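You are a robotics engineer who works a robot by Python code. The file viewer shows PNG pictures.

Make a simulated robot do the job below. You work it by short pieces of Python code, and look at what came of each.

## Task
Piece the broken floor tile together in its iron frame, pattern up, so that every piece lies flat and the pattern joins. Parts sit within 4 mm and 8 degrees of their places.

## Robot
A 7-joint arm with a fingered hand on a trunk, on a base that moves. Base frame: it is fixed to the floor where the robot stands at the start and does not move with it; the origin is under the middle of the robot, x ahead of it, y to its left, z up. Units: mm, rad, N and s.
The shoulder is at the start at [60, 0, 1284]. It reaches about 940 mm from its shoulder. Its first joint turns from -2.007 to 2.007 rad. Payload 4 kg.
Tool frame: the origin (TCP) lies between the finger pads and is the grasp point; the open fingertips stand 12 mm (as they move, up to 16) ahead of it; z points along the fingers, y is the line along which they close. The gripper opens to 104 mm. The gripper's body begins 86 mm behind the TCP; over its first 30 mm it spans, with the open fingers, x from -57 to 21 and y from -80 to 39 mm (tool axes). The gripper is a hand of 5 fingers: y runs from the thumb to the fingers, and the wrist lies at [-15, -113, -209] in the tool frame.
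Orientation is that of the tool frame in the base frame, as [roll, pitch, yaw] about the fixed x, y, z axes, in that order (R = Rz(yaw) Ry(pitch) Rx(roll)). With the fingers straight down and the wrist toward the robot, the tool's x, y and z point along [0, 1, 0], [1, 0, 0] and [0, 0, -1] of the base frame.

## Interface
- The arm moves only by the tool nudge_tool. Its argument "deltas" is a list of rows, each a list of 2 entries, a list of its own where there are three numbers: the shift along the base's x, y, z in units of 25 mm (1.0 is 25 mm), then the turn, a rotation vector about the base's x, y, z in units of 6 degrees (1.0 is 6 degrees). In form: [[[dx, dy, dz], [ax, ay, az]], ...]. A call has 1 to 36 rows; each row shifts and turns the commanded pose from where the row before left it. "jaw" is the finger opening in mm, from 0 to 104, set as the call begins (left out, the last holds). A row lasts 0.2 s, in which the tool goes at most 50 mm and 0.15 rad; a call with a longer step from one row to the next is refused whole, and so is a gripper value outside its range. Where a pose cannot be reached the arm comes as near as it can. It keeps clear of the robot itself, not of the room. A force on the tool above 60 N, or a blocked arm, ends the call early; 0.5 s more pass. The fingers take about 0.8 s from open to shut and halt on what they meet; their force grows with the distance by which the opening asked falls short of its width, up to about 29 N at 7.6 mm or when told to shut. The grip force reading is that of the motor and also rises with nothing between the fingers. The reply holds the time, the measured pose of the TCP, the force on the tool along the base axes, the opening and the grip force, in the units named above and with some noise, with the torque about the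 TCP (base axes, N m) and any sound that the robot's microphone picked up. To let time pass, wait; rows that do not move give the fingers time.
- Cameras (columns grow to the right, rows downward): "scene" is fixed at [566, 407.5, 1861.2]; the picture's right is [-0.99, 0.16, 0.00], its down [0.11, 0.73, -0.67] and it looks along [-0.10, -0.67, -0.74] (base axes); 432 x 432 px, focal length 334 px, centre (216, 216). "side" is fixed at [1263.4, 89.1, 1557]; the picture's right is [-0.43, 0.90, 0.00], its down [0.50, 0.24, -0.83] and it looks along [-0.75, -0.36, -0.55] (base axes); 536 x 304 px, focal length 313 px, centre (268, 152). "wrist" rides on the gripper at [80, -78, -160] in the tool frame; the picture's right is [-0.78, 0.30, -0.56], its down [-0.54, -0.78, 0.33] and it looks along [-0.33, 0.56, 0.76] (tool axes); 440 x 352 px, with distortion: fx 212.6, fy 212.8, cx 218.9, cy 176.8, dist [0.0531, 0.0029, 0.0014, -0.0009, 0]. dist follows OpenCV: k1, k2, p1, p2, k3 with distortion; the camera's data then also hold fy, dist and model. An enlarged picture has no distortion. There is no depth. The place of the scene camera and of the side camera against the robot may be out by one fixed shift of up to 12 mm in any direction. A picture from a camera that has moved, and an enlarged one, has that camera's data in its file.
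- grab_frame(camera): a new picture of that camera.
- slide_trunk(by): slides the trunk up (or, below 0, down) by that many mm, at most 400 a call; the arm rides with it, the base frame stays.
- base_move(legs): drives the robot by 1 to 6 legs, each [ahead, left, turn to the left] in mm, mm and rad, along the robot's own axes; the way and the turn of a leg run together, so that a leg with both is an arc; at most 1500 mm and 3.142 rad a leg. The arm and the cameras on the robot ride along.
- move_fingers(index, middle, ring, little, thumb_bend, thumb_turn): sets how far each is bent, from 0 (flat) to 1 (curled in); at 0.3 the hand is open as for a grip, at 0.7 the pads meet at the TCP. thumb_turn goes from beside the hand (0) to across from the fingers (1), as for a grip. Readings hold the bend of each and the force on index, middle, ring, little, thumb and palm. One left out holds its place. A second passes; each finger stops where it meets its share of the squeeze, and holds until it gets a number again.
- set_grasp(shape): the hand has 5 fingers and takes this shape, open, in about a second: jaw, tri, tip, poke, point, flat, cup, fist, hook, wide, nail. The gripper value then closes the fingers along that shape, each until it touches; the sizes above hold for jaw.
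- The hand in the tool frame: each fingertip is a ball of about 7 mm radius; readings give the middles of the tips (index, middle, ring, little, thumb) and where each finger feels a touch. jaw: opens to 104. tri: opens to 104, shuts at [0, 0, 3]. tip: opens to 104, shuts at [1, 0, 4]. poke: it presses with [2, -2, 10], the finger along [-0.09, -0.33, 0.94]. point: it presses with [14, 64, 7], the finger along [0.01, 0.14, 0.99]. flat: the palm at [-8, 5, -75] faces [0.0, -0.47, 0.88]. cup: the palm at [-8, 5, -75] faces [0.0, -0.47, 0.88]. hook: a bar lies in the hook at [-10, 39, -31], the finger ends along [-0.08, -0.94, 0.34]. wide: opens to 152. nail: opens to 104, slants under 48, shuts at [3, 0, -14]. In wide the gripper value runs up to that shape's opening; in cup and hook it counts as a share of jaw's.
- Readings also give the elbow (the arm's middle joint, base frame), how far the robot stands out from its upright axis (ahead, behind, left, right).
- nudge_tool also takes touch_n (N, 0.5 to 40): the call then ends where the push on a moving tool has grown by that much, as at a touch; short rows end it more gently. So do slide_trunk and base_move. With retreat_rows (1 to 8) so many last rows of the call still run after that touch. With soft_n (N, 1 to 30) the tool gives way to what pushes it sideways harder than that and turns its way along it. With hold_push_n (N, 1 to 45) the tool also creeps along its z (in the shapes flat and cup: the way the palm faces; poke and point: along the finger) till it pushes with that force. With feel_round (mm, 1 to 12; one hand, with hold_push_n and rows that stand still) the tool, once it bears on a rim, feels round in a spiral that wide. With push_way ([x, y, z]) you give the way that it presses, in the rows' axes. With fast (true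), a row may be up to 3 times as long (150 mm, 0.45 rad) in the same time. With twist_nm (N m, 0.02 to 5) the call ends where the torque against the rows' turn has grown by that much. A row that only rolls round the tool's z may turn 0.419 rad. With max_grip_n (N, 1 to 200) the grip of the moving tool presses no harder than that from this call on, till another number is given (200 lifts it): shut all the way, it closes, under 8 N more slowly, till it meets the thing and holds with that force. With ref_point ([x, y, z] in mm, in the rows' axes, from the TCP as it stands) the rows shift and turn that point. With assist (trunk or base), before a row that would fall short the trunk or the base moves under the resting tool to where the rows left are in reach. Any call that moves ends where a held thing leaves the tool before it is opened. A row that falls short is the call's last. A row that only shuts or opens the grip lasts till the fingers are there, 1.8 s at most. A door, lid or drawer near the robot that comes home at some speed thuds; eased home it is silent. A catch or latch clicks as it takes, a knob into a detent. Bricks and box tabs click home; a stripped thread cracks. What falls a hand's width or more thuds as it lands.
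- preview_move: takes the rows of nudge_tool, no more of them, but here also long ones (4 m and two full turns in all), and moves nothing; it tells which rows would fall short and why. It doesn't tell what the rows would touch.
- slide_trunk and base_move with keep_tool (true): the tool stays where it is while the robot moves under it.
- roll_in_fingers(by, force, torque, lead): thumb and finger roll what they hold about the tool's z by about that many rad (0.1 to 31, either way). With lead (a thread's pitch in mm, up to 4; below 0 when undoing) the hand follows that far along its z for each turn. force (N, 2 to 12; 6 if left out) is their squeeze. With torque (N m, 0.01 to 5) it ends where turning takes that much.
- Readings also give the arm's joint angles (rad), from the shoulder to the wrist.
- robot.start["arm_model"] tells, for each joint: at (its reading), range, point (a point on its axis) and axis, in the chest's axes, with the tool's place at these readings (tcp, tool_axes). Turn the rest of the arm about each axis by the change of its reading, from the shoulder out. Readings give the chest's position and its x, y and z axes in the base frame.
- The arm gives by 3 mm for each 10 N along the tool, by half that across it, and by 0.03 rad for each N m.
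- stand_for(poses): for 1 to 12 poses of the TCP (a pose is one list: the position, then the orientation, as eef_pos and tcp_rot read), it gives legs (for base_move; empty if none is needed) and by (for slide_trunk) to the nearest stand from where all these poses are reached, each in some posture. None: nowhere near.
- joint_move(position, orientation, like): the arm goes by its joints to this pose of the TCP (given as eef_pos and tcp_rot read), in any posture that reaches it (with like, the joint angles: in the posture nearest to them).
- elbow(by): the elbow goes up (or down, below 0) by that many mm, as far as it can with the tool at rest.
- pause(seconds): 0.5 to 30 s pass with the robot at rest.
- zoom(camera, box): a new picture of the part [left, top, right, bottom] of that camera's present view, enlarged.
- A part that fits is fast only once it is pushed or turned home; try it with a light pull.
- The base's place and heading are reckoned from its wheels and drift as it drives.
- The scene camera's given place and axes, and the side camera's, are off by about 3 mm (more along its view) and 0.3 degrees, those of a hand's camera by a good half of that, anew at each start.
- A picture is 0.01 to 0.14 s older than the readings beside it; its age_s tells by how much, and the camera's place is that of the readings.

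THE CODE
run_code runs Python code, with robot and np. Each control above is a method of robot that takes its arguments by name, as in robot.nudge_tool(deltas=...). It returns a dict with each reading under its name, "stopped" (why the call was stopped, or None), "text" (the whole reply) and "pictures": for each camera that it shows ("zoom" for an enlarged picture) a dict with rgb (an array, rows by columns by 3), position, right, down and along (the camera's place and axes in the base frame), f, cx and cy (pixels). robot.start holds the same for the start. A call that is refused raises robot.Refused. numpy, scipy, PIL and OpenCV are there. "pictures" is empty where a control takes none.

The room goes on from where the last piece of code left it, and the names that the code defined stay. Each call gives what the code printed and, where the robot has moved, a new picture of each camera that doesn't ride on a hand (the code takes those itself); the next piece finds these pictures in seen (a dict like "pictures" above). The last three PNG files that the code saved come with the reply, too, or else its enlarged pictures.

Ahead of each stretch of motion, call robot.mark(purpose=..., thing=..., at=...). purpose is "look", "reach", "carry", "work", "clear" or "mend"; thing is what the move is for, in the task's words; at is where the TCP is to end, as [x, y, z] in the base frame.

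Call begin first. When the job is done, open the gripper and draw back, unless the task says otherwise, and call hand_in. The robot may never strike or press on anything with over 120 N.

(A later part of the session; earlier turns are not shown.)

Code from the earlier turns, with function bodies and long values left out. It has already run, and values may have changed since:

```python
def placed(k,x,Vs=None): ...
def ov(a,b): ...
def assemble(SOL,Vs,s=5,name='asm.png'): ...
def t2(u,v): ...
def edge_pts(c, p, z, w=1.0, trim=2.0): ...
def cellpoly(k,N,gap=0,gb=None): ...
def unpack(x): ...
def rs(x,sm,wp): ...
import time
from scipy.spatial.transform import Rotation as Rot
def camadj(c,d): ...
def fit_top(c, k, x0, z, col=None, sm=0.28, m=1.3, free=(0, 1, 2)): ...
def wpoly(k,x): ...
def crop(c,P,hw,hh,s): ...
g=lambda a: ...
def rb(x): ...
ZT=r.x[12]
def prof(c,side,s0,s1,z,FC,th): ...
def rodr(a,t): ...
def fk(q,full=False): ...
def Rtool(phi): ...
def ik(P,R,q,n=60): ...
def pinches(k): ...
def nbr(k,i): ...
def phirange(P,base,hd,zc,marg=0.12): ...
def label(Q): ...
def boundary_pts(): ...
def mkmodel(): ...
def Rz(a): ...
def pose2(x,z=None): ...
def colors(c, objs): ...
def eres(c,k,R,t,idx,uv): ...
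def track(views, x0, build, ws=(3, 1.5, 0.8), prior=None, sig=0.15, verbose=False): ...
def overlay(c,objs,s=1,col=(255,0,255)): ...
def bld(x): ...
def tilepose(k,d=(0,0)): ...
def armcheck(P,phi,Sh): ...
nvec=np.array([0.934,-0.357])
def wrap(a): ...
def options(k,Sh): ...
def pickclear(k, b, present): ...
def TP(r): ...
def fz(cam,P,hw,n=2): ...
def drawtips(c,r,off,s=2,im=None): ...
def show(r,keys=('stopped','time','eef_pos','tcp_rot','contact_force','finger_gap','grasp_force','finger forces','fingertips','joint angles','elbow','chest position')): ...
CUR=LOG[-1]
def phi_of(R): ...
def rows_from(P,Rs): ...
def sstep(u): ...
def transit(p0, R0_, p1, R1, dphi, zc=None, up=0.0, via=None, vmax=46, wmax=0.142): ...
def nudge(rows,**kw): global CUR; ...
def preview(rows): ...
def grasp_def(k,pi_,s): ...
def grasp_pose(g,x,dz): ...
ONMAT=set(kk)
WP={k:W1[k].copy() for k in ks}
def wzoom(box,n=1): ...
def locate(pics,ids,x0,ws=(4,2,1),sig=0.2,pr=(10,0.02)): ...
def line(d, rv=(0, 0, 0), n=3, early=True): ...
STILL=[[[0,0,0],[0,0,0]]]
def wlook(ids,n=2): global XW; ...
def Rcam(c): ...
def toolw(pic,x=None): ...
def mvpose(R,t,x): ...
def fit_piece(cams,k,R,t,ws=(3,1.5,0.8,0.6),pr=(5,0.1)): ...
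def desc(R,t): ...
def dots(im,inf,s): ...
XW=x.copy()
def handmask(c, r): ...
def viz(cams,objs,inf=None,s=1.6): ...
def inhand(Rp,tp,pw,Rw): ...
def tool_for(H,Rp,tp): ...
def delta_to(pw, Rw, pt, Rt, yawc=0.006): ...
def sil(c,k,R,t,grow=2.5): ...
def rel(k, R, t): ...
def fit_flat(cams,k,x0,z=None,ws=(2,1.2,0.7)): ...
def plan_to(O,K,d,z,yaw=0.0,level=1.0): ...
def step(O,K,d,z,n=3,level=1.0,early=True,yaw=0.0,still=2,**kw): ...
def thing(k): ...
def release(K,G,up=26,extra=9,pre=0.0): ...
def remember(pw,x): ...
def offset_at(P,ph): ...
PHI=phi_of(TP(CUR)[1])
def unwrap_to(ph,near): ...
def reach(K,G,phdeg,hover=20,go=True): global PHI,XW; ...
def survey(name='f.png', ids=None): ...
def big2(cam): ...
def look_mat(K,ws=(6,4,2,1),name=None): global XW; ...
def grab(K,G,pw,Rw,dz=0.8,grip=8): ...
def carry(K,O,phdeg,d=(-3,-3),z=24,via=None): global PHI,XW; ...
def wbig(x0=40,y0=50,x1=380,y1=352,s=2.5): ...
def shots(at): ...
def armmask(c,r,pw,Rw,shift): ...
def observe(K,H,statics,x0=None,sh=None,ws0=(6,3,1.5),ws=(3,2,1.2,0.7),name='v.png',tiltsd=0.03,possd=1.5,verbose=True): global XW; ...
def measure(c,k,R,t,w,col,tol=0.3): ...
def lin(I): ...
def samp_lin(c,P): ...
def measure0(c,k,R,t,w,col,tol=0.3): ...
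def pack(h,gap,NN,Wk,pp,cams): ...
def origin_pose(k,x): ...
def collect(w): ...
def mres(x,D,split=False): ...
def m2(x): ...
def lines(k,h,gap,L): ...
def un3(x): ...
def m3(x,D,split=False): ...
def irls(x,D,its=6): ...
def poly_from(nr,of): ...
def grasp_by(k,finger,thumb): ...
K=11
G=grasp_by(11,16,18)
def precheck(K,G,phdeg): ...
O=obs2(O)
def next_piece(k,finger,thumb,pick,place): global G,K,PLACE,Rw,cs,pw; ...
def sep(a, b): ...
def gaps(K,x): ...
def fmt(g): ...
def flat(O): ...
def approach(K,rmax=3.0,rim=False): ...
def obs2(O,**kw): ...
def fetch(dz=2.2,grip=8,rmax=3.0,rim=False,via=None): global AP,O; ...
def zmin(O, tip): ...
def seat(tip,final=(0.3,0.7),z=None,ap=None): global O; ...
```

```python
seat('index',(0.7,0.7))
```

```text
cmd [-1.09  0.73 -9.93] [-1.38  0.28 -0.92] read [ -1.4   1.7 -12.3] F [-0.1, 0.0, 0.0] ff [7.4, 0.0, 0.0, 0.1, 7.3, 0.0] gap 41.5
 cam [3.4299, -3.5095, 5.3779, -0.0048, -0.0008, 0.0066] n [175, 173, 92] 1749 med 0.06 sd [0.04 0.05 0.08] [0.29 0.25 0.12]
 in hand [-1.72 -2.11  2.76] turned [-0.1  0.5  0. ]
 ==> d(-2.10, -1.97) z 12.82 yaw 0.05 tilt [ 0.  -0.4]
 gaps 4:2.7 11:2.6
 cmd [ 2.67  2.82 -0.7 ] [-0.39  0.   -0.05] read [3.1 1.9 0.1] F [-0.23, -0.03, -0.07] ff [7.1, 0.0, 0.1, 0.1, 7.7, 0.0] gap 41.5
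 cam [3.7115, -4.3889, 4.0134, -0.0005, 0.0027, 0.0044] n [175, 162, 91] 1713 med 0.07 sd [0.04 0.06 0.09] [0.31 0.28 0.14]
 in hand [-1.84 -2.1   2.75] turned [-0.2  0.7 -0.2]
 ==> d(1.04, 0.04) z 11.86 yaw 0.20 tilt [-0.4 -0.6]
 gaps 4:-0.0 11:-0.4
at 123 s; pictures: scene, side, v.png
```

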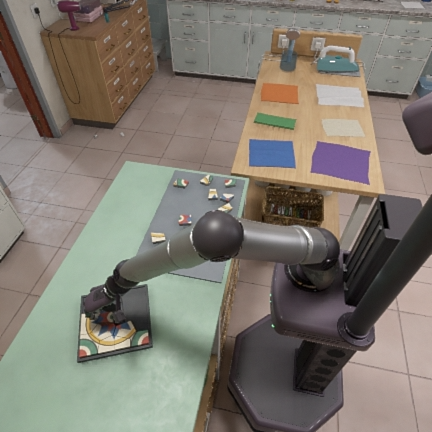

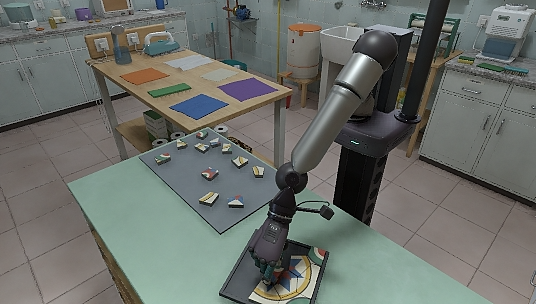

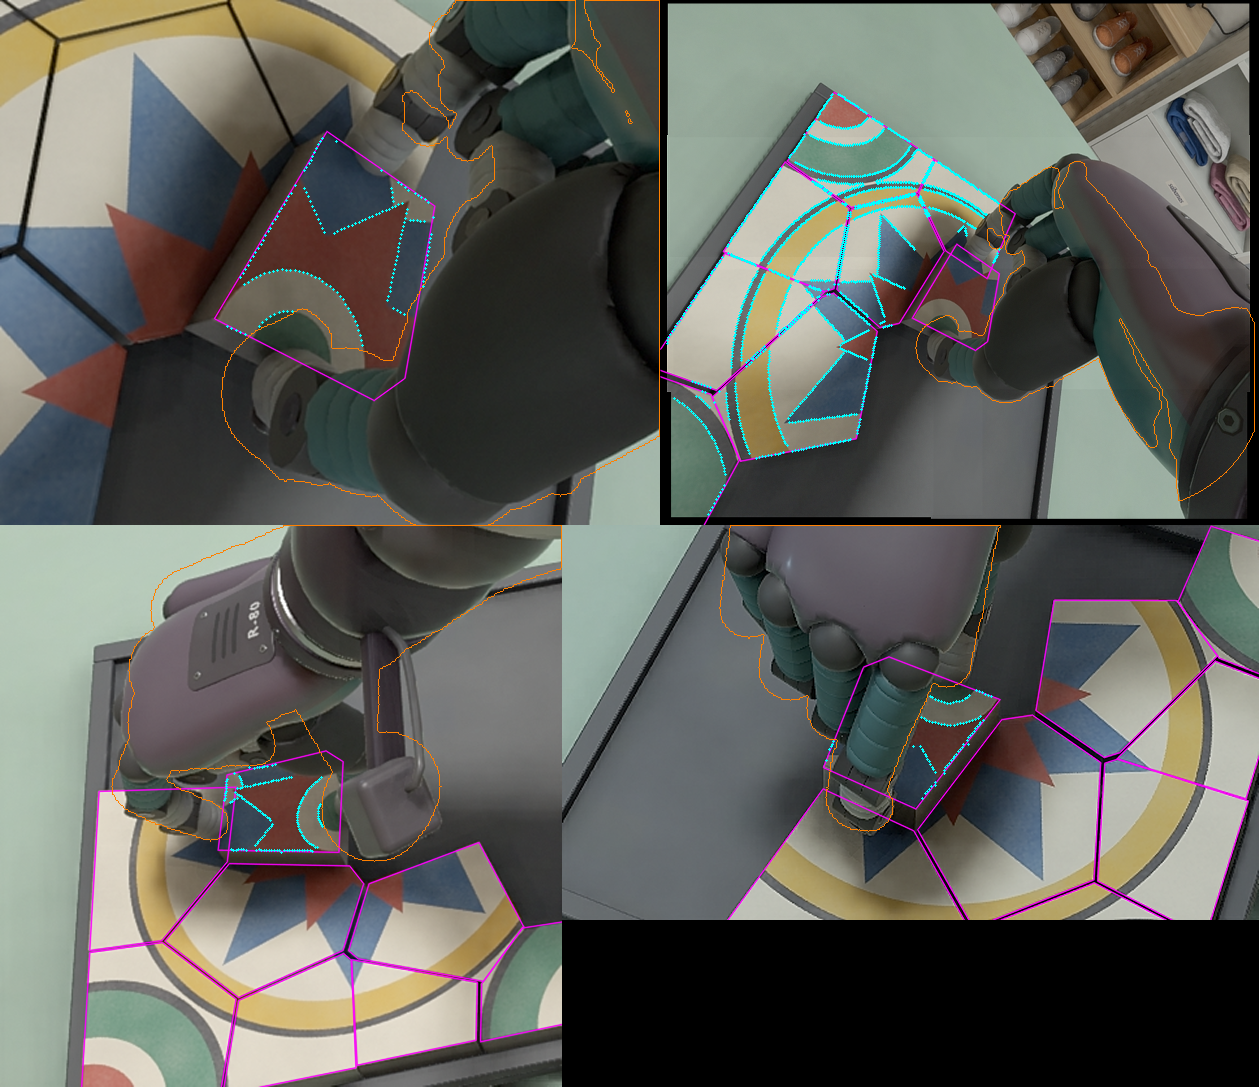

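```python
r=release(K,G,pre=0.3)
next_piece(7,8,13,-11,7)
```

```text
reach 7 [ 542.5 -473.1  894.5] phi -11 13 rows every row is in reach
 joints [0.241, 0.915, -0.623, 1.733, 1.642, 0.869, -2.054] elbow [437.4, -228.3, 1359.0] tips [0.3, 37.1, 3.8] [-0.7, -38.0, 2.4] gap 59.3
 cam [8.0073, -5.0927, 4.0487, 0.0002, 0.0017, 0.0084] {2: 105, 5: 288, 7: 302} med 0.10 sd [0.25 0.41 0.19]
 to go [  0.6  -0.1 -17.4] 0.1
precheck 14 every row is in reach
  piece 18 d( 0.00,-0.16) yaw -0.05 | free fit z -0.03 tilt [-0.1  0.1] n [450, 232] med 0.08
  piece 14 d(-0.34, 0.58) yaw -0.24 | free fit z -0.06 tilt [-0.   0.5] n [242, 243] med 0.06
  piece  0 d(-0.04,-0.24) yaw  0.18 | free fit z -0.13 tilt [-0.1  0.1] n [196, 197] med 0.05
  piece 10 d(-1.09, 0.49) yaw  0.28 | free fit z -0.05 tilt [ 0.1 -0.5] n [224, 230] med 0.06
  piece  4 d(-0.54,-0.13) yaw  0.04 | free fit z -0.07 tilt [-0.3  0.4] n [356, 355] med 0.07
  piece 11 d( 0.50,-0.42) yaw -0.12 | free fit z -0.04 tilt [-0.1  0.1] n [397, 352] med 0.06
  piece  1 d(-2.04, 0.37) yaw  0.16 | free fit z -0.06 tilt [-0.  -0.2] n [296, 297] med 0.05
  piece  8 d( 0.97,-0.56) yaw  0.04 | free fit z -0.02 tilt [-0.4 -0.6] n [254, 255] med 0.08
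at 129 s; pictures: scene, side, w1.png, f.png
```

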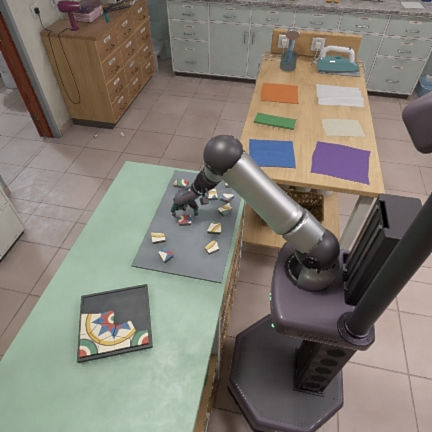

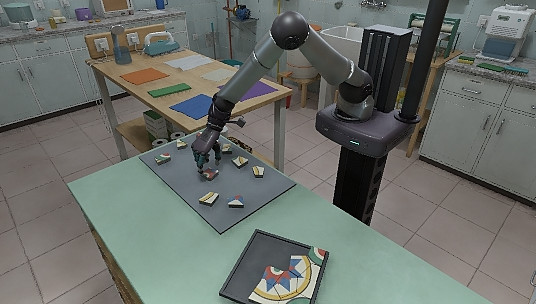

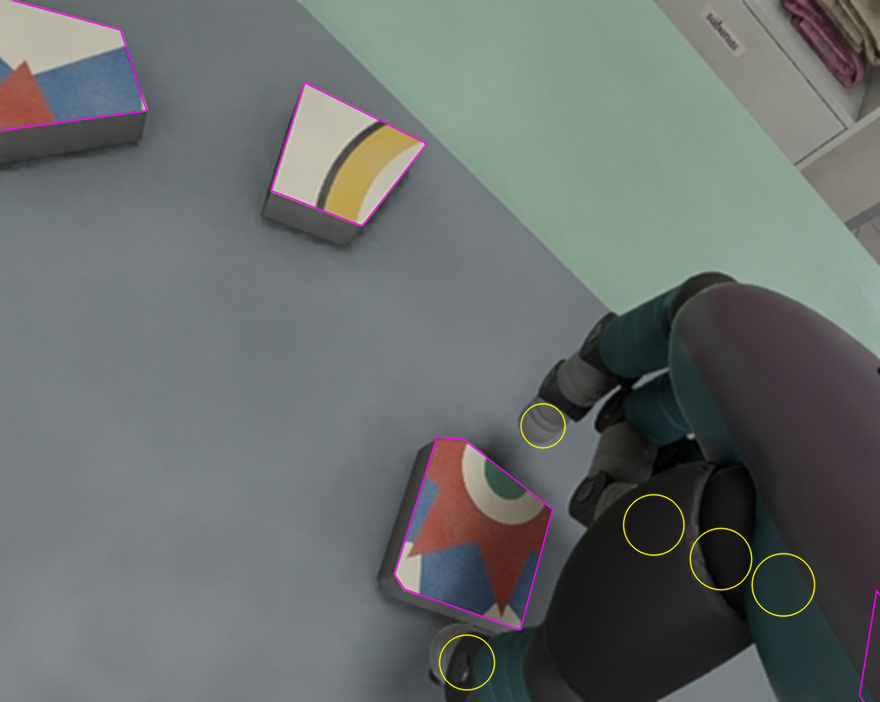

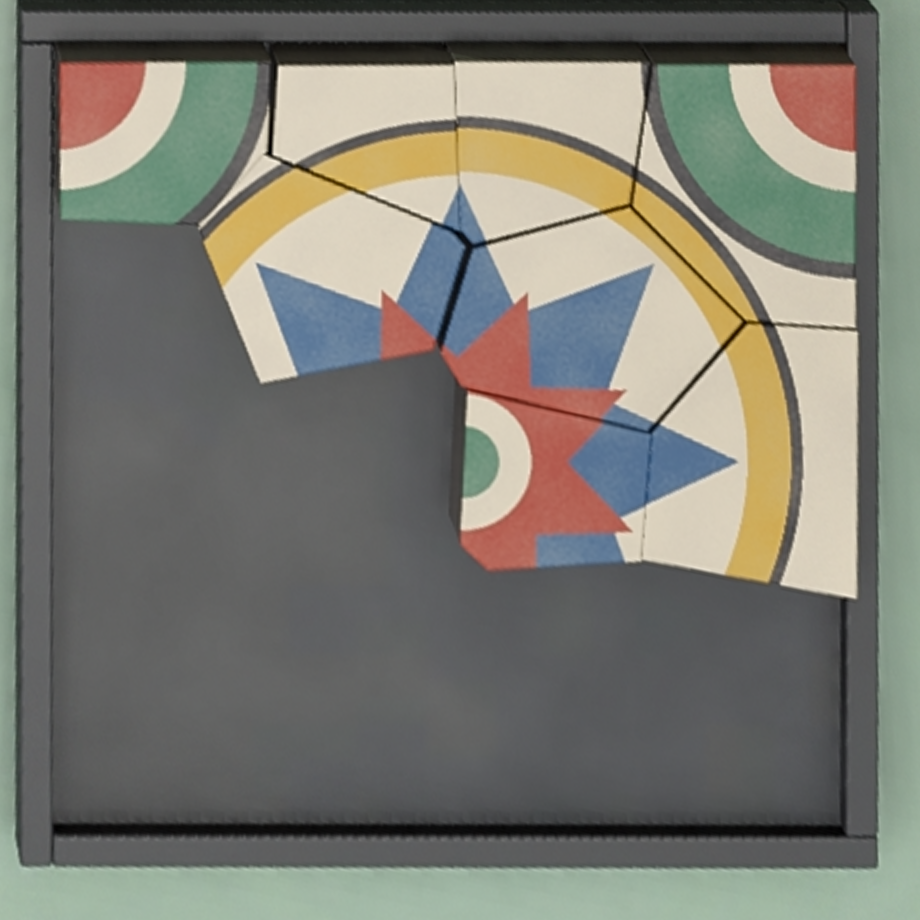

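```python
def sane(O): return O['inf']['med']<0.15 and sum(O['inf']['n'][:3])>150 and np.degrees(np.abs(O['R'][:2,2])).max()<5
if fetch(dz=2.5) and sane(O): seat('index',(0.3,0.8))
```

```text
approach (np.float64(-1.75), np.float64(-1.5)) 4:2.3 1:2.4 8:3.2
 cam [8.0569, -4.021, 3.6181, 0.0006, 0.0017, 0.0081] {2: 74, 5: 288, 7: 271} med 0.09 sd [0.22 0.42 0.19]
 left over (tool axes) [-0.48 -0.28  0.47] [-0.01 -0.06  0.15]
 gap 43.2 of 46.7 [7.4, 0.1, 0.1, 0.0, 7.3, 0.0] [-0.2, 28.3, 4.4] [-1.0, -30.0, 3.2] [0.23, 0.04, -0.11]
 piece moved [-0.48  0.71  0.09] [-0.4  0.1  0. ] [234, 279, 248] med 0.12 in hand [ 0.09 -0.55  2.52]
carry 7 [780.2 -96.9 900.3] phi 7 13 rows every row is in reach
 joints [-0.524, 0.831, -0.377, 1.716, 1.703, 0.358, -1.719] elbow [467.5, -27.6, 1380.5] gap 43.2 [7.1, 0.0, 0.0, 0.0, 7.1, 0.0]
 cam [4.774, -4.263, 4.1145, -0.0016, 0.0016, 0.0073] n [237, 270, 118] 2064 med 0.06 sd [0.03 0.04 0.07] [0.15 0.2  0.1 ]
 in hand [-0.22 -0.24  2.71] turned [ 0.3  0.7 -0.1]
 ==> d(-2.10, -3.19) z 24.54 yaw 0.18 tilt [ 0.1 -0.2]
 cmd [  0.26   1.71 -11.65] [-0.18 -0.08 -0.18] read [ -0.7   2.3 -12. ] F [-0.2, 0.4, -0.5] ff [7.5, 0.0, 0.0, 0.0, 7.4, 0.0] gap 42.1
 cam [5.1471, -4.003, 4.1772, -0.0041, 0.0016, 0.0064] n [239, 275, 141] 2038 med 0.06 sd [0.03 0.04 0.07] [0.15 0.19 0.09]
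 in hand [ 0.29 -0.21  3.07] turned [-0.6 -0.1  1.1]
 ==> d(-1.62, -1.08) z 12.57 yaw -0.92 tilt [-0.6 -0.2]
 gaps 4:1.8 1:1.7 8:2.8
 cmd [ 1.86  1.99 -0.38] [-0.17  0.56  0.92] read [3.  2.1 0.9] F [-0.9, -0.3, -0.49] ff [7.5, 0.0, 0.1, 0.0, 7.7, 0.0] gap 42.1
 cam [5.0243, -3.7661, 2.8102, -0.0029, 0.0031, 0.0079] n [231, 269, 130] 2002 med 0.07 sd [0.03 0.04 0.07] [0.16 0.19 0.09]
 in hand [ 0.04 -0.19  2.95] turned [-0.1 -0.6 -0.7]
 ==> d(0.35, 0.02) z 12.90 yaw 0.43 tilt [0.  0.6]
 gaps 4:-0.3 1:1.3 8:1.1
at 138 s; pictures: scene, side, v.png
```

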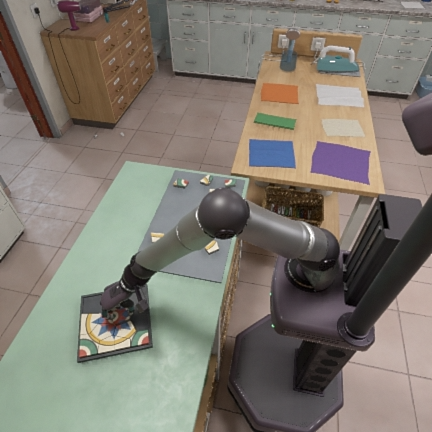

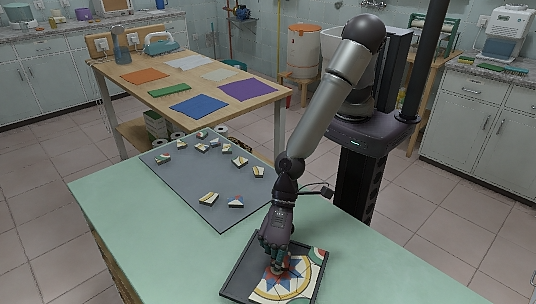

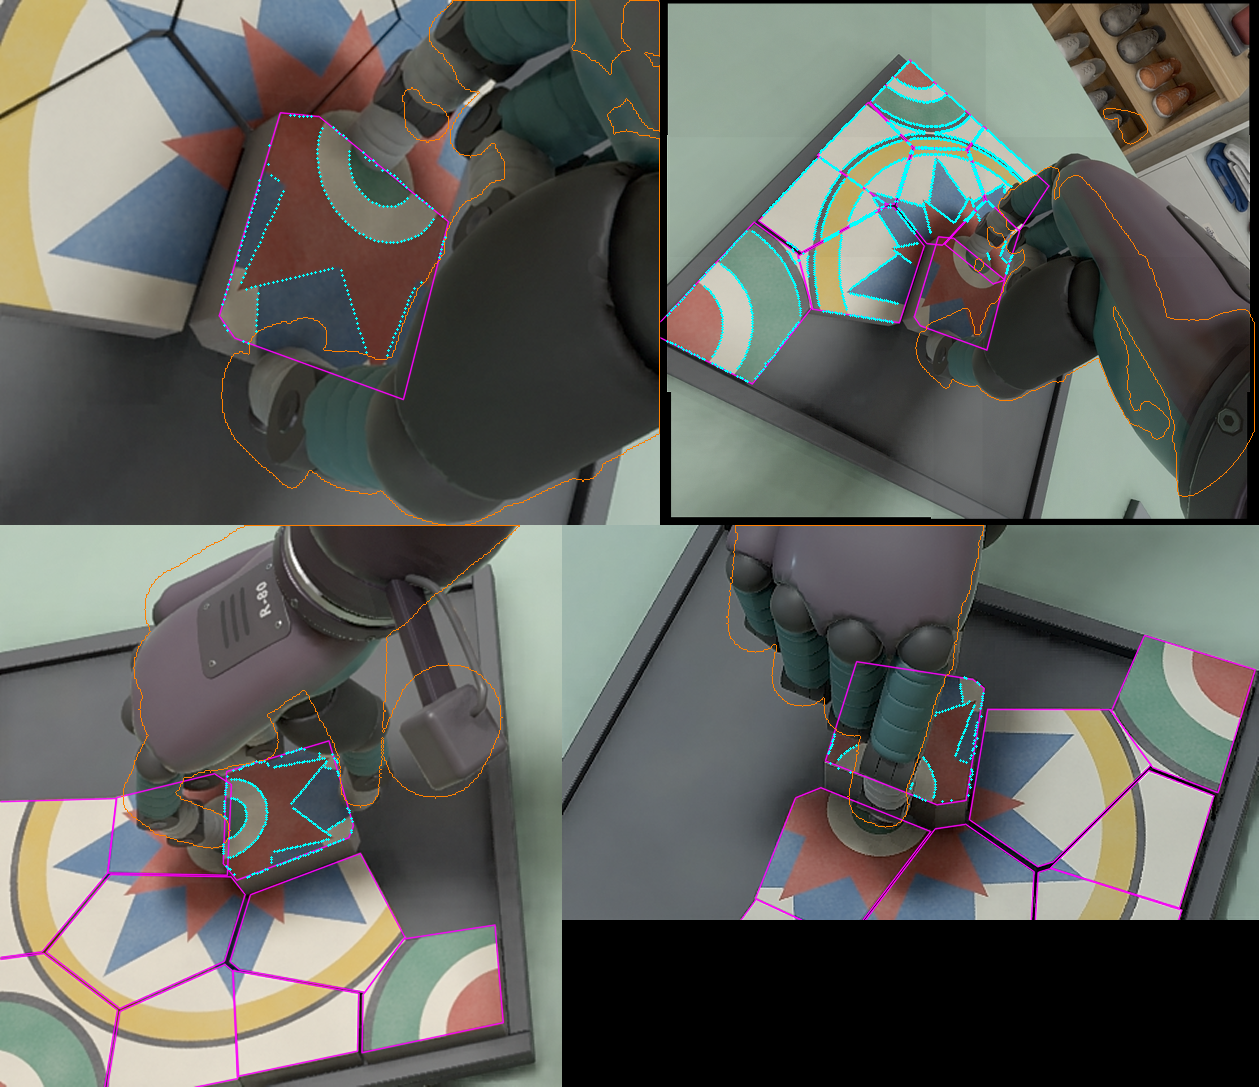

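```python
r=release(K,G,pre=0.0)
next_piece(16,'rim',12,-129,2)
```

```text
reach 16 [ 424.4 -693.7  894. ] phi -129 20 rows every row is in reach
 joints [0.653, 1.096, -0.138, 1.1, 2.461, -0.81, -1.511] elbow [375.4, -333.6, 1306.2] tips [-0.2, 41.3, 3.2] [-0.5, -42.6, 2.9] gap 68.7
 cam [10.1994, -2.4898, 4.9262, -0.0001, -0.0008, 0.0056] {16: 271, 17: 92} med 0.07 sd [0.52 0.62 0.37]
 to go [ -1.1   0.2 -18.1] -0.4
precheck 22 every row is in reach
  piece 18 d( 0.00,-0.16) yaw -0.05 | free fit z -0.04 tilt [-0.1  0.1] n [450, 232] med 0.08
  piece 14 d(-0.34, 0.58) yaw -0.23 | free fit z -0.06 tilt [-0.   0.5] n [241, 242] med 0.06
  piece  0 d(-0.05,-0.24) yaw  0.19 | free fit z -0.13 tilt [-0.1  0.1] n [196, 197] med 0.05
  piece 10 d(-1.09, 0.49) yaw  0.28 | free fit z -0.05 tilt [ 0.1 -0.5] n [224, 230] med 0.06
  piece  4 d(-0.24, 0.08) yaw -0.12 | free fit z -0.05 tilt [-0.1  0.4] n [353, 337] med 0.07
  piece 11 d( 0.50,-0.42) yaw -0.11 | free fit z -0.04 tilt [-0.1  0.1] n [397, 352] med 0.06
  piece  1 d(-2.03, 0.35) yaw  0.13 | free fit z -0.05 tilt [-0.  -0.1] n [288, 282] med 0.05
  piece  8 d( 0.95,-0.56) yaw  0.06 | free fit z -0.06 tilt [-0.5 -0.5] n [253, 255] med 0.09
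  piece  7 d(-0.30, 1.15) yaw  0.13 | free fit z -0.05 tilt [-0.1 -0.2] n [305, 311] med 0.07
at 146 s; pictures: scene, side, w1.png, f.png
```

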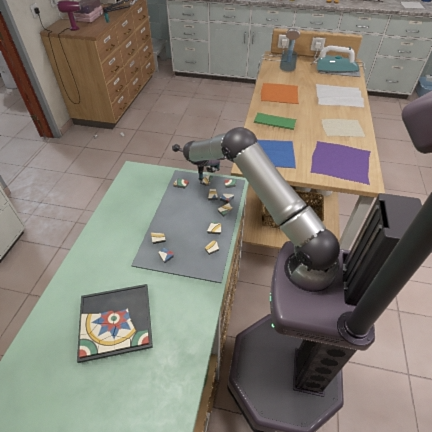

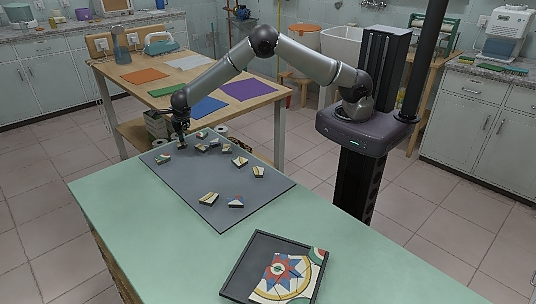

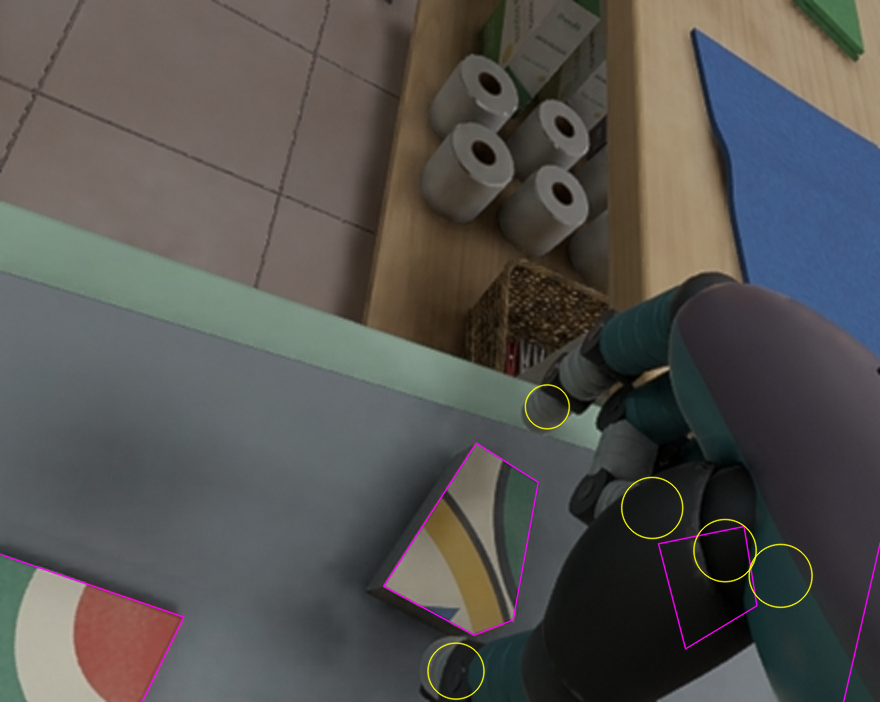

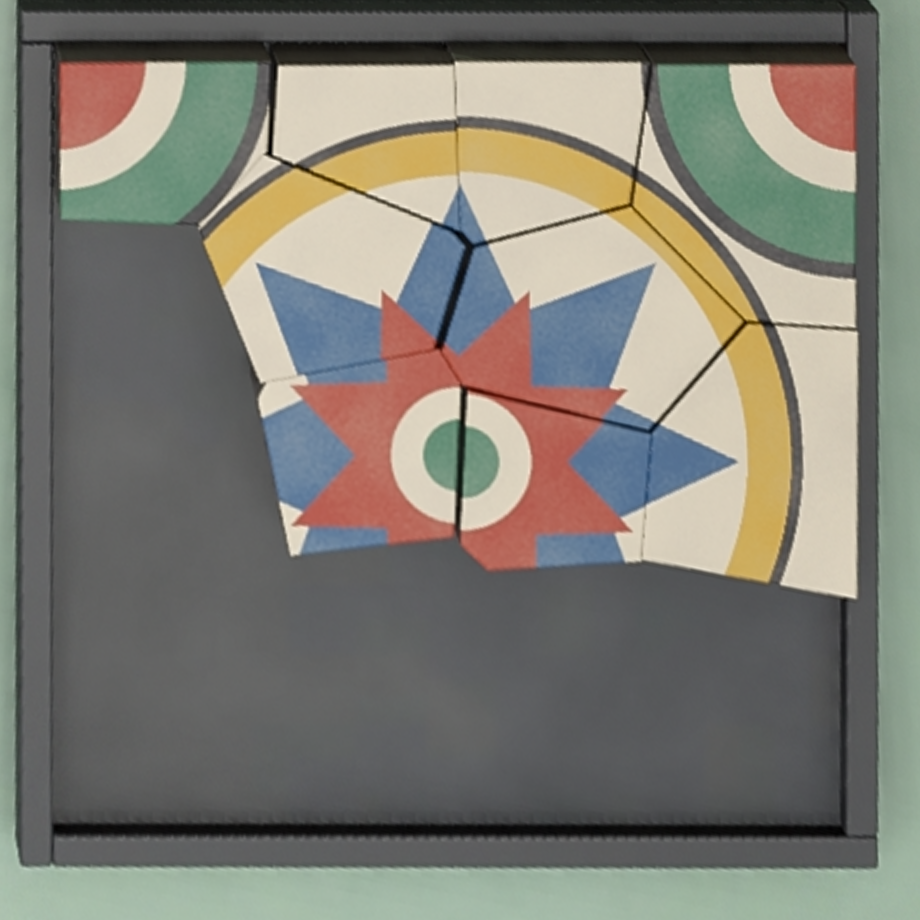

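```python
if fetch(dz=2.5,rim=True,rmax=2.6) and sane(O):
    seat('index',(0.4,0.5),z=max(zmin(O,'index')-9.8+0.8,0.8))
```

```text
approach (np.float64(-1.0), np.float64(-2.25)) 11:2.6 8:2.0 R:2.2
 cam [10.7285, -2.9261, 5.322, -0.0001, -0.0003, 0.006] {16: 287, 17: 71} med 0.08 sd [0.46 0.56 0.38]
 left over (tool axes) [1.97 0.75 0.64] [-0.42  0.23  0.22]
 cam [10.5119, -1.5874, 4.1622, 0.0003, -0.0029, 0.0073] {16: 283, 17: 77} med 0.07 sd [0.45 0.55 0.37]
 left over [ 0.03  0.04 -0.42]
 gap 48.4 of 54.5 [8.1, 0.0, 0.1, 0.0, 8.1, 0.0] [0.9, 31.2, 4.7] [0.1, -34.3, 3.3] [-0.29, -0.19, -0.08]
 piece moved [ 1.    0.69 -0.17] [ 0.  -0.1  0.1] [244, 193, 73] med 0.14 in hand [ 0.13 -2.73  2.32]
carry 16 [ 878.9 -139.8  900.2] phi 2 22 rows every row is in reach
 joints [0.183, 1.112, 0.682, 1.293, 2.037, -0.377, -2.618] elbow [481.1, -231.6, 1306.8] gap 48.6 [8.0, 0.1, 0.0, 0.0, 8.0, 0.0]
 cam [4.2568, -3.2844, 4.3931, -0.0034, -0.0009, 0.0067] n [222, 249, 147] 1688 med 0.06 sd [0.03 0.04 0.05] [0.2  0.21 0.11]
 in hand [ 0.34 -2.72  2.51] turned [0.3 0.  0.4]
 ==> d(-1.33, -0.74) z 24.43 yaw -0.19 tilt [ 0.2 -0.2]
 cmd [  0.39  -1.47 -21.23] [-0.16 -0.18  0.19] read [ -0.1   0.4 -21.2] F [0.4, 0.5, -1.3] ff [8.0, 0.0, 0.1, 0.1, 8.0, 0.1] gap 48.6
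 cam [3.1406, -2.4811, 3.8307, -0.0028, -0.001, 0.0061] n [185, 253, 134] 1582 med 0.06 sd [0.03 0.04 0.06] [0.18 0.21 0.11]
 in hand [ 0.21 -2.74  2.52] turned [0.  0.4 0. ]
 ==> d(-0.84, -1.39) z 4.02 yaw -0.20 tilt [-0.1  0.1]
 gaps 11:1.7 8:1.1 R:2.0
 cmd [ 1.15  1.95 -1.53] [0.06 0.13 0.2 ] read [ 2.4  0.7 -2.2] F [0.17, -0.07, -0.3] ff [8.0, 0.0, 0.1, 0.1, 8.0, 0.1] gap 48.6
 cam [4.9289, -2.9093, 3.377, -0.0032, -0.0007, 0.0072] n [195, 256, 129] 1572 med 0.05 sd [0.03 0.04 0.05] [0.18 0.2  0.11]
 in hand [ 0.24 -2.77  2.5 ] turned [0. 0. 0.]
 ==> d(0.65, -0.58) z 1.44 yaw 0.31 tilt [-0.1 -0. ]
 gaps 11:0.5 8:0.6 R:0.5
at 157 s; pictures: scene, side, v.png
```

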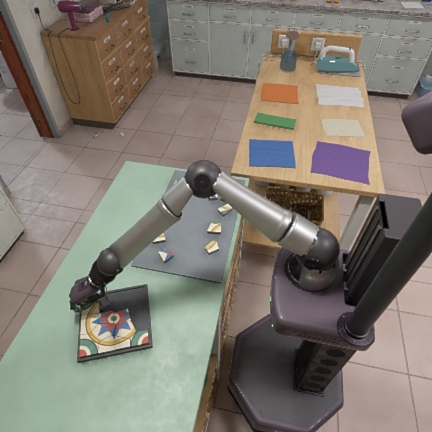

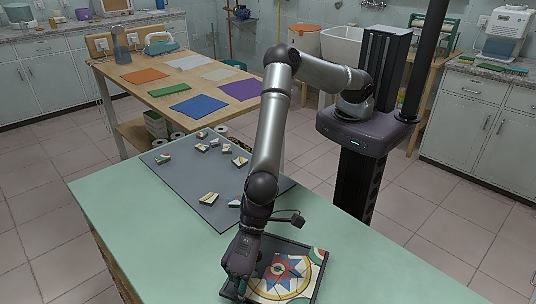

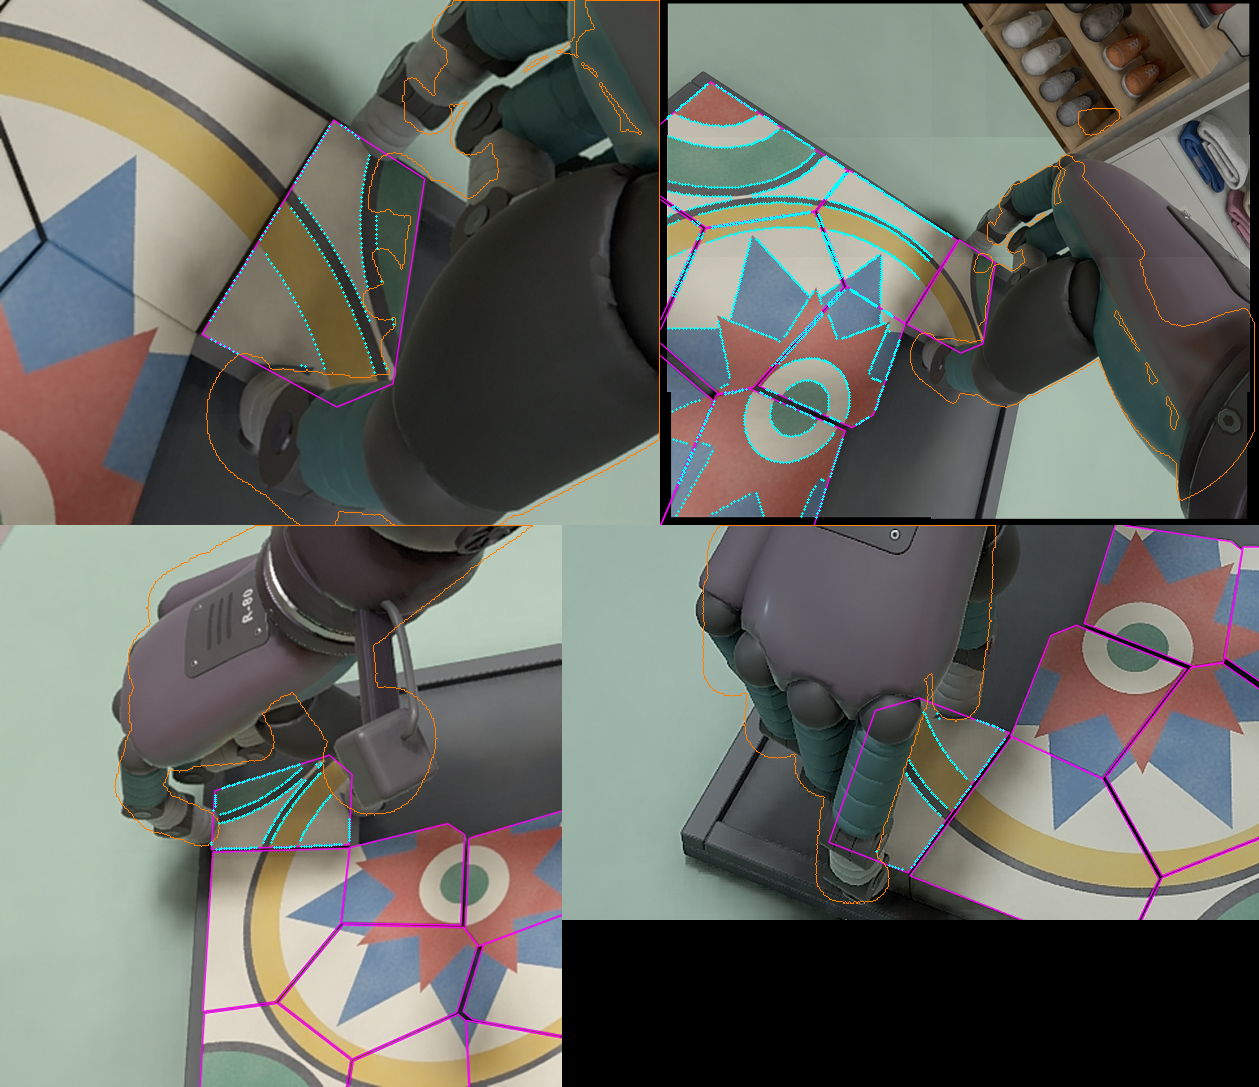

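```python
r=release(K,G,pre=0.3)
next_piece(15,'rim',3,-10,-3)
```

```text
reach 15 [ 326.  -657.6  894. ] phi -10 20 rows would fall short: row 10, 11, 12, 13, 14, 15, 16, 17, 18, 19 (row 10: joint 7 at its end (1 is at the shoulder); short by 17.0 mm and 0.0 rad; another posture of the arm reaches the last pose; with assist the robot looks for a place from which the rows are in reach)
would fall short: row 10, 11, 12, 13, 14, 15, 16, 17, 18, 19 (row 10: joint 7 at its end (1 is at the shoulder); short by 17.0 mm and 0.0 rad; another posture of the arm reaches the last pose; with assist the robot looks for a place from which the rows are in reach)
fingertips at the last pose, as now bent (base frame): [[366.0, -662.0, 890.0], [322.0, -664.0, 941.0], [316.0, -679.0, 949.0], [313.0, -690.0, 956.0], [288.0, -648.0, 891.0]]
  piece 18 d( 0.00,-0.16) yaw -0.05 | free fit z -0.03 tilt [-0.1  0.1] n [450, 232] med 0.08
  piece 14 d(-0.33, 0.58) yaw -0.24 | free fit z -0.05 tilt [-0.1  0.4] n [241, 241] med 0.06
  piece  0 d(-0.05,-0.24) yaw  0.20 | free fit z -0.13 tilt [-0.1  0. ] n [196, 197] med 0.05
  piece 10 d(-1.09, 0.48) yaw  0.27 | free fit z -0.05 tilt [ 0.1 -0.5] n [225, 230] med 0.06
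  piece  4 d(-0.23, 0.08) yaw -0.12 | free fit z -0.06 tilt [-0.2  0.4] n [353, 340] med 0.08
  piece 11 d( 0.51,-0.43) yaw -0.08 | free fit z -0.05 tilt [0.  0.1] n [399, 352] med 0.06
  piece  1 d(-2.04, 0.35) yaw  0.13 | free fit z -0.05 tilt [-0.1 -0.1] n [288, 280] med 0.05
  piece  8 d( 0.96,-0.55) yaw  0.05 | free fit z -0.04 tilt [-0.6 -0.5] n [255, 255] med 0.09
  piece  7 d(-0.30, 1.15) yaw  0.12 | free fit z -0.06 tilt [-0.2 -0.1] n [289, 310] med 0.07
  piece 16 d( 0.78,-0.46) yaw  0.22 | free fit z -0.06 tilt [0.2 0.2] n [295, 232] med 0.05
at 159 s; pictures: scene, side, f.png
```

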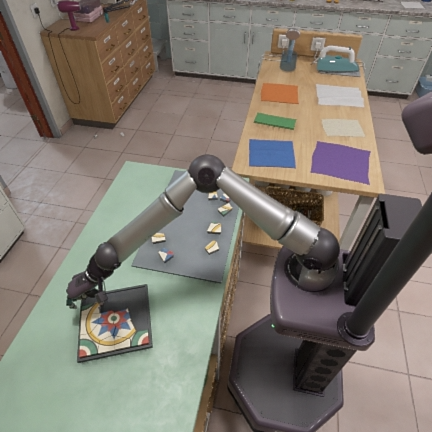

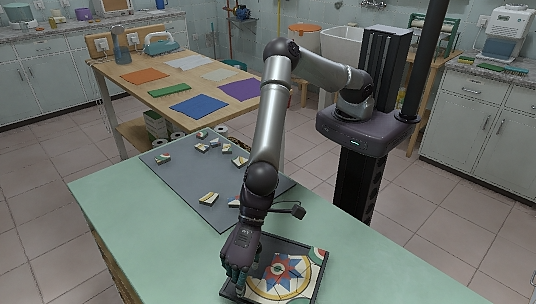

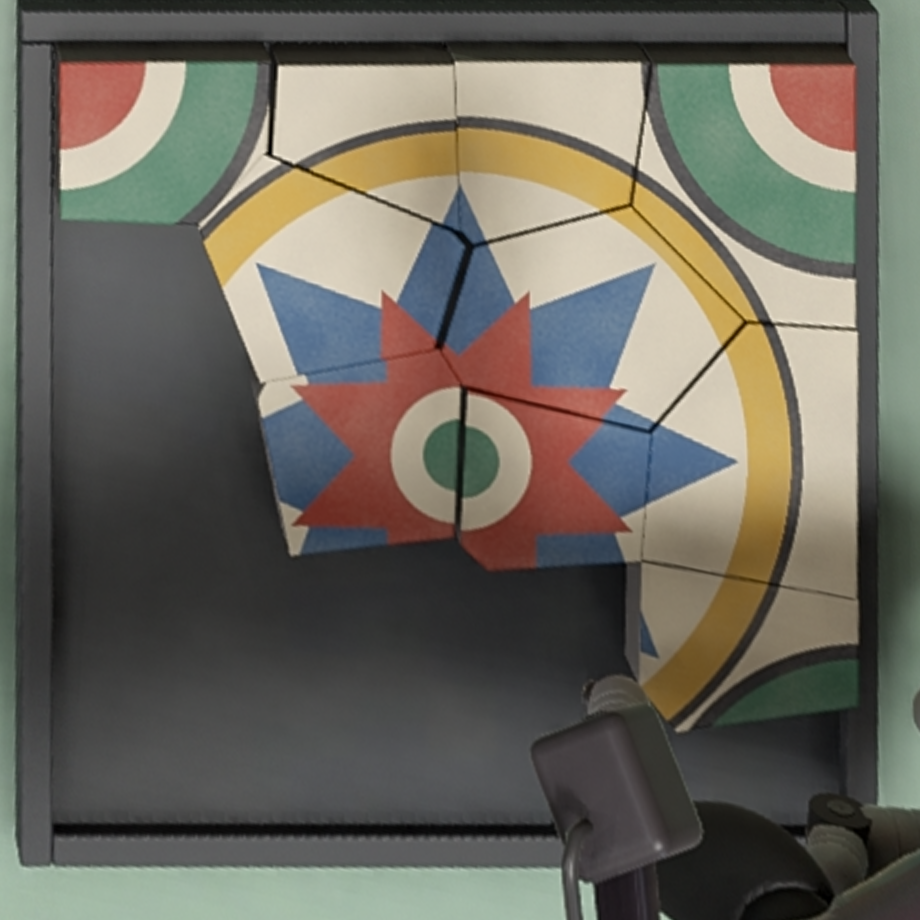

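```python
def transit(p0,R0_,p1,R1,dphi,zc=None,up=0.0,via=None,vmax=46,wmax=0.142,bump=0.0,side=0.0):
    tilt=Rot.from_matrix(Rz(-dphi)@R1@R0_.T).as_rotvec()
    u=np.linspace(0,1,801); a=0.14 if up else 0.0
    s=np.clip((u-a*0.6)/(0.97-a*0.6),0,1); e=0.12
    s=np.where(s<e,s*s/(2*e),np.where(s>1-e,1-e-(1-s)**2/(2*e),s-e/2))/(1-e)
    xy=p0[:2]+s[:,None]*(p1-p0)[:2]+(4*s*(1-s))[:,None]*side*nvec
    if zc is None: zc=max(p0[2],p1[2])
    z=p0[2]+(zc-p0[2])*sstep(u/0.2)+(p1[2]-zc)*sstep((u-0.72)/0.28)
    P=np.c_[xy,z]; an=dphi*s+bump*4*s*(1-s)
    for n in range(3,73):
        ix=np.round(np.linspace(0,800,n+1)).astype(int)
        if np.linalg.norm(np.diff(P[ix],axis=0),axis=1).max()<vmax and (np.abs(np.diff(an[ix]))+np.abs(np.diff(s[ix]))*np.linalg.norm(tilt)).max()<wmax: break
    return rows_from(P[ix],[Rz(a_)@Rot.from_rotvec(tilt*t).as_matrix()@R0_ for a_,t in zip(an[ix],s[ix])])
VARS=sorted([(b,s) for b in(0,-0.2,0.2,-0.4,0.4,-0.7,0.7) for s in(0,-40,40,-80,80,-120)],key=lambda v:abs(v[0])/0.2+abs(v[1])/40)
def find_path(p0,R0_,p1,R1,dphi,verbose=False,**kw):
    for b,s in VARS:
        rows=transit(p0,R0_,p1,R1,dphi,bump=b,side=s,**kw)
        if len(rows)>35: continue
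        pv=preview(rows)
        if verbose or (b,s)==(0,0): print('  path',b,s,len(rows),pv[:150].split('\n')[0])
        if pv.startswith('every row'): print('  taken',b,s,len(rows)); return rows
    return None
print(CUR['joint angles'])
P,ph=grasp_pose(G,WP[K],20); off,xg=offset_at(P,ph); p0,R0_=TP(CUR); ph=wrap(ph)
t0=time.time(); rows=find_path(p0,R0_,P-off,Rtool(ph-0.007),ph-0.007-phi_of(R0_),zc=p0[2]+18,verbose=True); print(time.time()-t0)
```

```text
[0.188, 1.112, 0.698, 1.292, 2.014, -0.387, -2.616]
  path 0 0 20 would fall short: row 10, 11, 12, 13, 14, 15, 16, 17, 18, 19 (row 10: joint 7 at its end (1 is at the shoulder); short by 17.0 mm and 0.0 rad; another
  path 0 -40 21 would fall short: row 11, 12, 13, 14, 15, 16, 17, 18, 19, 20 (row 11: joint 7 at its end (1 is at the shoulder); short by 33.0 mm and 0.0 rad; another
  path 0 40 22 would fall short: row 11, 12, 13, 14, 15, 16, 17, 18, 19, 20, 21 (row 11: joint 7 at its end (1 is at the shoulder); short by 31.0 mm and 0.0 rad; ano
  path -0.2 0 20 would fall short: row 13, 14, 15, 16, 17, 18, 19 (row 13: joint 7 at its end (1 is at the shoulder); short by 35.0 mm and 0.017 rad; another posture o
  path 0.2 0 20 would fall short: row 7, 8, 9, 10, 11, 12, 13, 14, 15, 16, 17, 18 (row 7: joint 7 at its end (1 is at the shoulder); short by 18.0 mm and 0.0 rad; ano
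  path 0 -80 24 would fall short: row 12, 13, 14, 15, 16, 17, 18, 19, 20, 21, 22, 23 (row 12: joint 7 at its end (1 is at the shoulder); short by 13.0 mm and 0.0 rad;
  path 0 80 23 would fall short: row 11, 12, 13, 14, 15, 16, 17, 18, 19, 20, 21, 22 (row 11: joint 7 at its end (1 is at the shoulder); short by 35.0 mm and 0.0 rad;
  path -0.2 -40 21 every row is in reach
  taken -0.2 -40 21
5.927094459533691
at 159 s; pictures: scene, side
```

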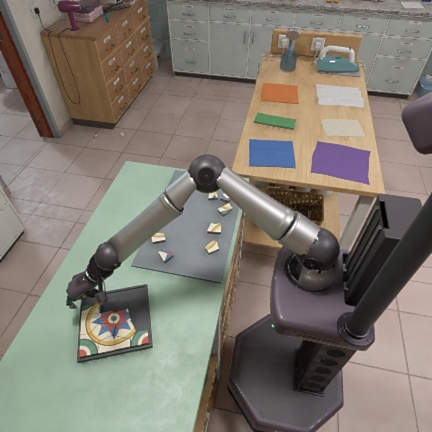

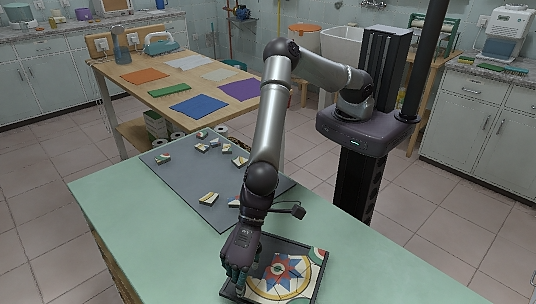

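```python
res={}
for b in(-0.2,-0.3,-0.4,-0.55):
    for s in(0,-40,-70):
        res[b,s]=preview(transit(p0,R0_,P-off,Rtool(ph-0.007),ph-0.007-phi_of(R0_),zc=p0[2]+28,bump=b,side=s)).startswith('every row')
print(res)
def reach(K,G,phdeg,hover=20,go=True,var=None,rise=20):
    global PHI,XW
    P,ph=grasp_pose(G,WP[K],hover); ph=unwrap_to(ph,np.radians(phdeg)); off,xg=offset_at(P,ph)
    p0,R0_=TP(CUR); ph0=unwrap_to(phi_of(R0_),PHI); p1=P-off; R1=Rtool(ph-0.007); dphi=ph-0.007-ph0; zc=max(p0[2],p1[2])+rise
    print('reach',K,p1.round(1),'phi %.0f'%np.degrees(ph))
    rows=transit(p0,R0_,p1,R1,dphi,zc=zc,bump=var[0],side=var[1]) if var else find_path(p0,R0_,p1,R1,dphi,zc=zc)
    if rows is None: return False
    robot.mark(purpose='reach',thing=thing(K),at=(p1-[0,0,hover-2]).tolist())
    r=nudge(rows+STILL,jaw=G['w']+14); PHI=ph; XW=xg.copy()
    print(' joints',r['joint angles'],'elbow',r['elbow'],'miss',(TP(r)[0]-p1).round(1),'gap',r['finger_gap'])
    return r['stopped'] is None and np.linalg.norm(TP(r)[0]-p1)<8
def precheck(K,G,phdeg):
    P,ph=grasp_pose(G,tilepose(K),12); ph=unwrap_to(ph,np.radians(phdeg)); off,_=offset_at(P,ph); p0,R0_=TP(CUR)
    print('precheck'); return find_path(p0,R0_,P-off,Rtool(ph),ph-unwrap_to(phi_of(R0_),PHI),zc=p0[2]+35,up=1) is not None
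def carry(K,O,phdeg,d=(-3,-3),z=24,via=None):
    global PHI,XW
    Rt,tt=pose2(tilepose(K,d),ZT+z); pt,Rtt=tool_for(O['H'],Rt,tt); ph=unwrap_to(phi_of(Rtt),np.radians(phdeg)); off,xg=offset_at(pt,ph)
    p0,R0_=TP(CUR); A=Rz(-0.007); p1=pt-off; R1=A@Rtt@O['Rw'].T@A.T@R0_; ph0=unwrap_to(phi_of(R0_),PHI); dphi=unwrap_to(phi_of(R1),ph)-ph0
    print('carry',K,p1.round(1),'phi %.0f'%np.degrees(ph))
    rows=transit(p0,R0_,p1,R1,dphi,zc=p0[2]+52,up=1,bump=via[0],side=via[1]) if via else find_path(p0,R0_,p1,R1,dphi,zc=p0[2]+52,up=1)
    if rows is None: return False
    robot.mark(purpose='carry',thing=thing(K),at=(p1+[-d[0],-d[1],-z+8]).tolist())
    r=nudge(rows+STILL); PHI=ph; XW=xg.copy(); ONMAT.discard(K)
    print(' joints',r['joint angles'],'elbow',r['elbow'],'miss',(TP(r)[0]-p1).round(1),'gap',r['finger_gap'],r['finger forces'])
    return r['stopped'] is None and np.linalg.norm(TP(r)[0]-p1)<8
if res[-0.3,-40] and res[-0.4,-40] and res[-0.4,-70]:
    if reach(K,G,-10,var=(-0.35,-50),rise=28):
        pw,Rw,wb=look_mat(K,name='w1.png'); precheck(K,G,PLACE)
```

```text
{(-0.2, 0): False, (-0.2, -40): True, (-0.2, -70): True, (-0.3, 0): False, (-0.3, -40): True, (-0.3, -70): True, (-0.4, 0): True, (-0.4, -40): True, (-0.4, -70): True, (-0.55, 0): True, (-0.55, -40): True, (-0.55, -70): True}
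reach 15 [ 326.  -657.6  894. ] phi -10
 joints [0.988, 1.098, -0.387, 1.164, 1.152, 1.121, -2.0] elbow [277.5, -370.6, 1307.1] miss [1.6 1.7 1.1] gap 61.9
 cam [10.1185, -3.6288, 2.8728, -0.004, 0.0033, 0.0076] {9: 99, 12: 193, 13: 262, 15: 178, 17: 209} med 0.11 sd [0.12 0.23 0.15]
precheck
  path 0 0 22 every row is in reach
  taken 0 0 22
at 165 s; pictures: scene, side, w1.png
```

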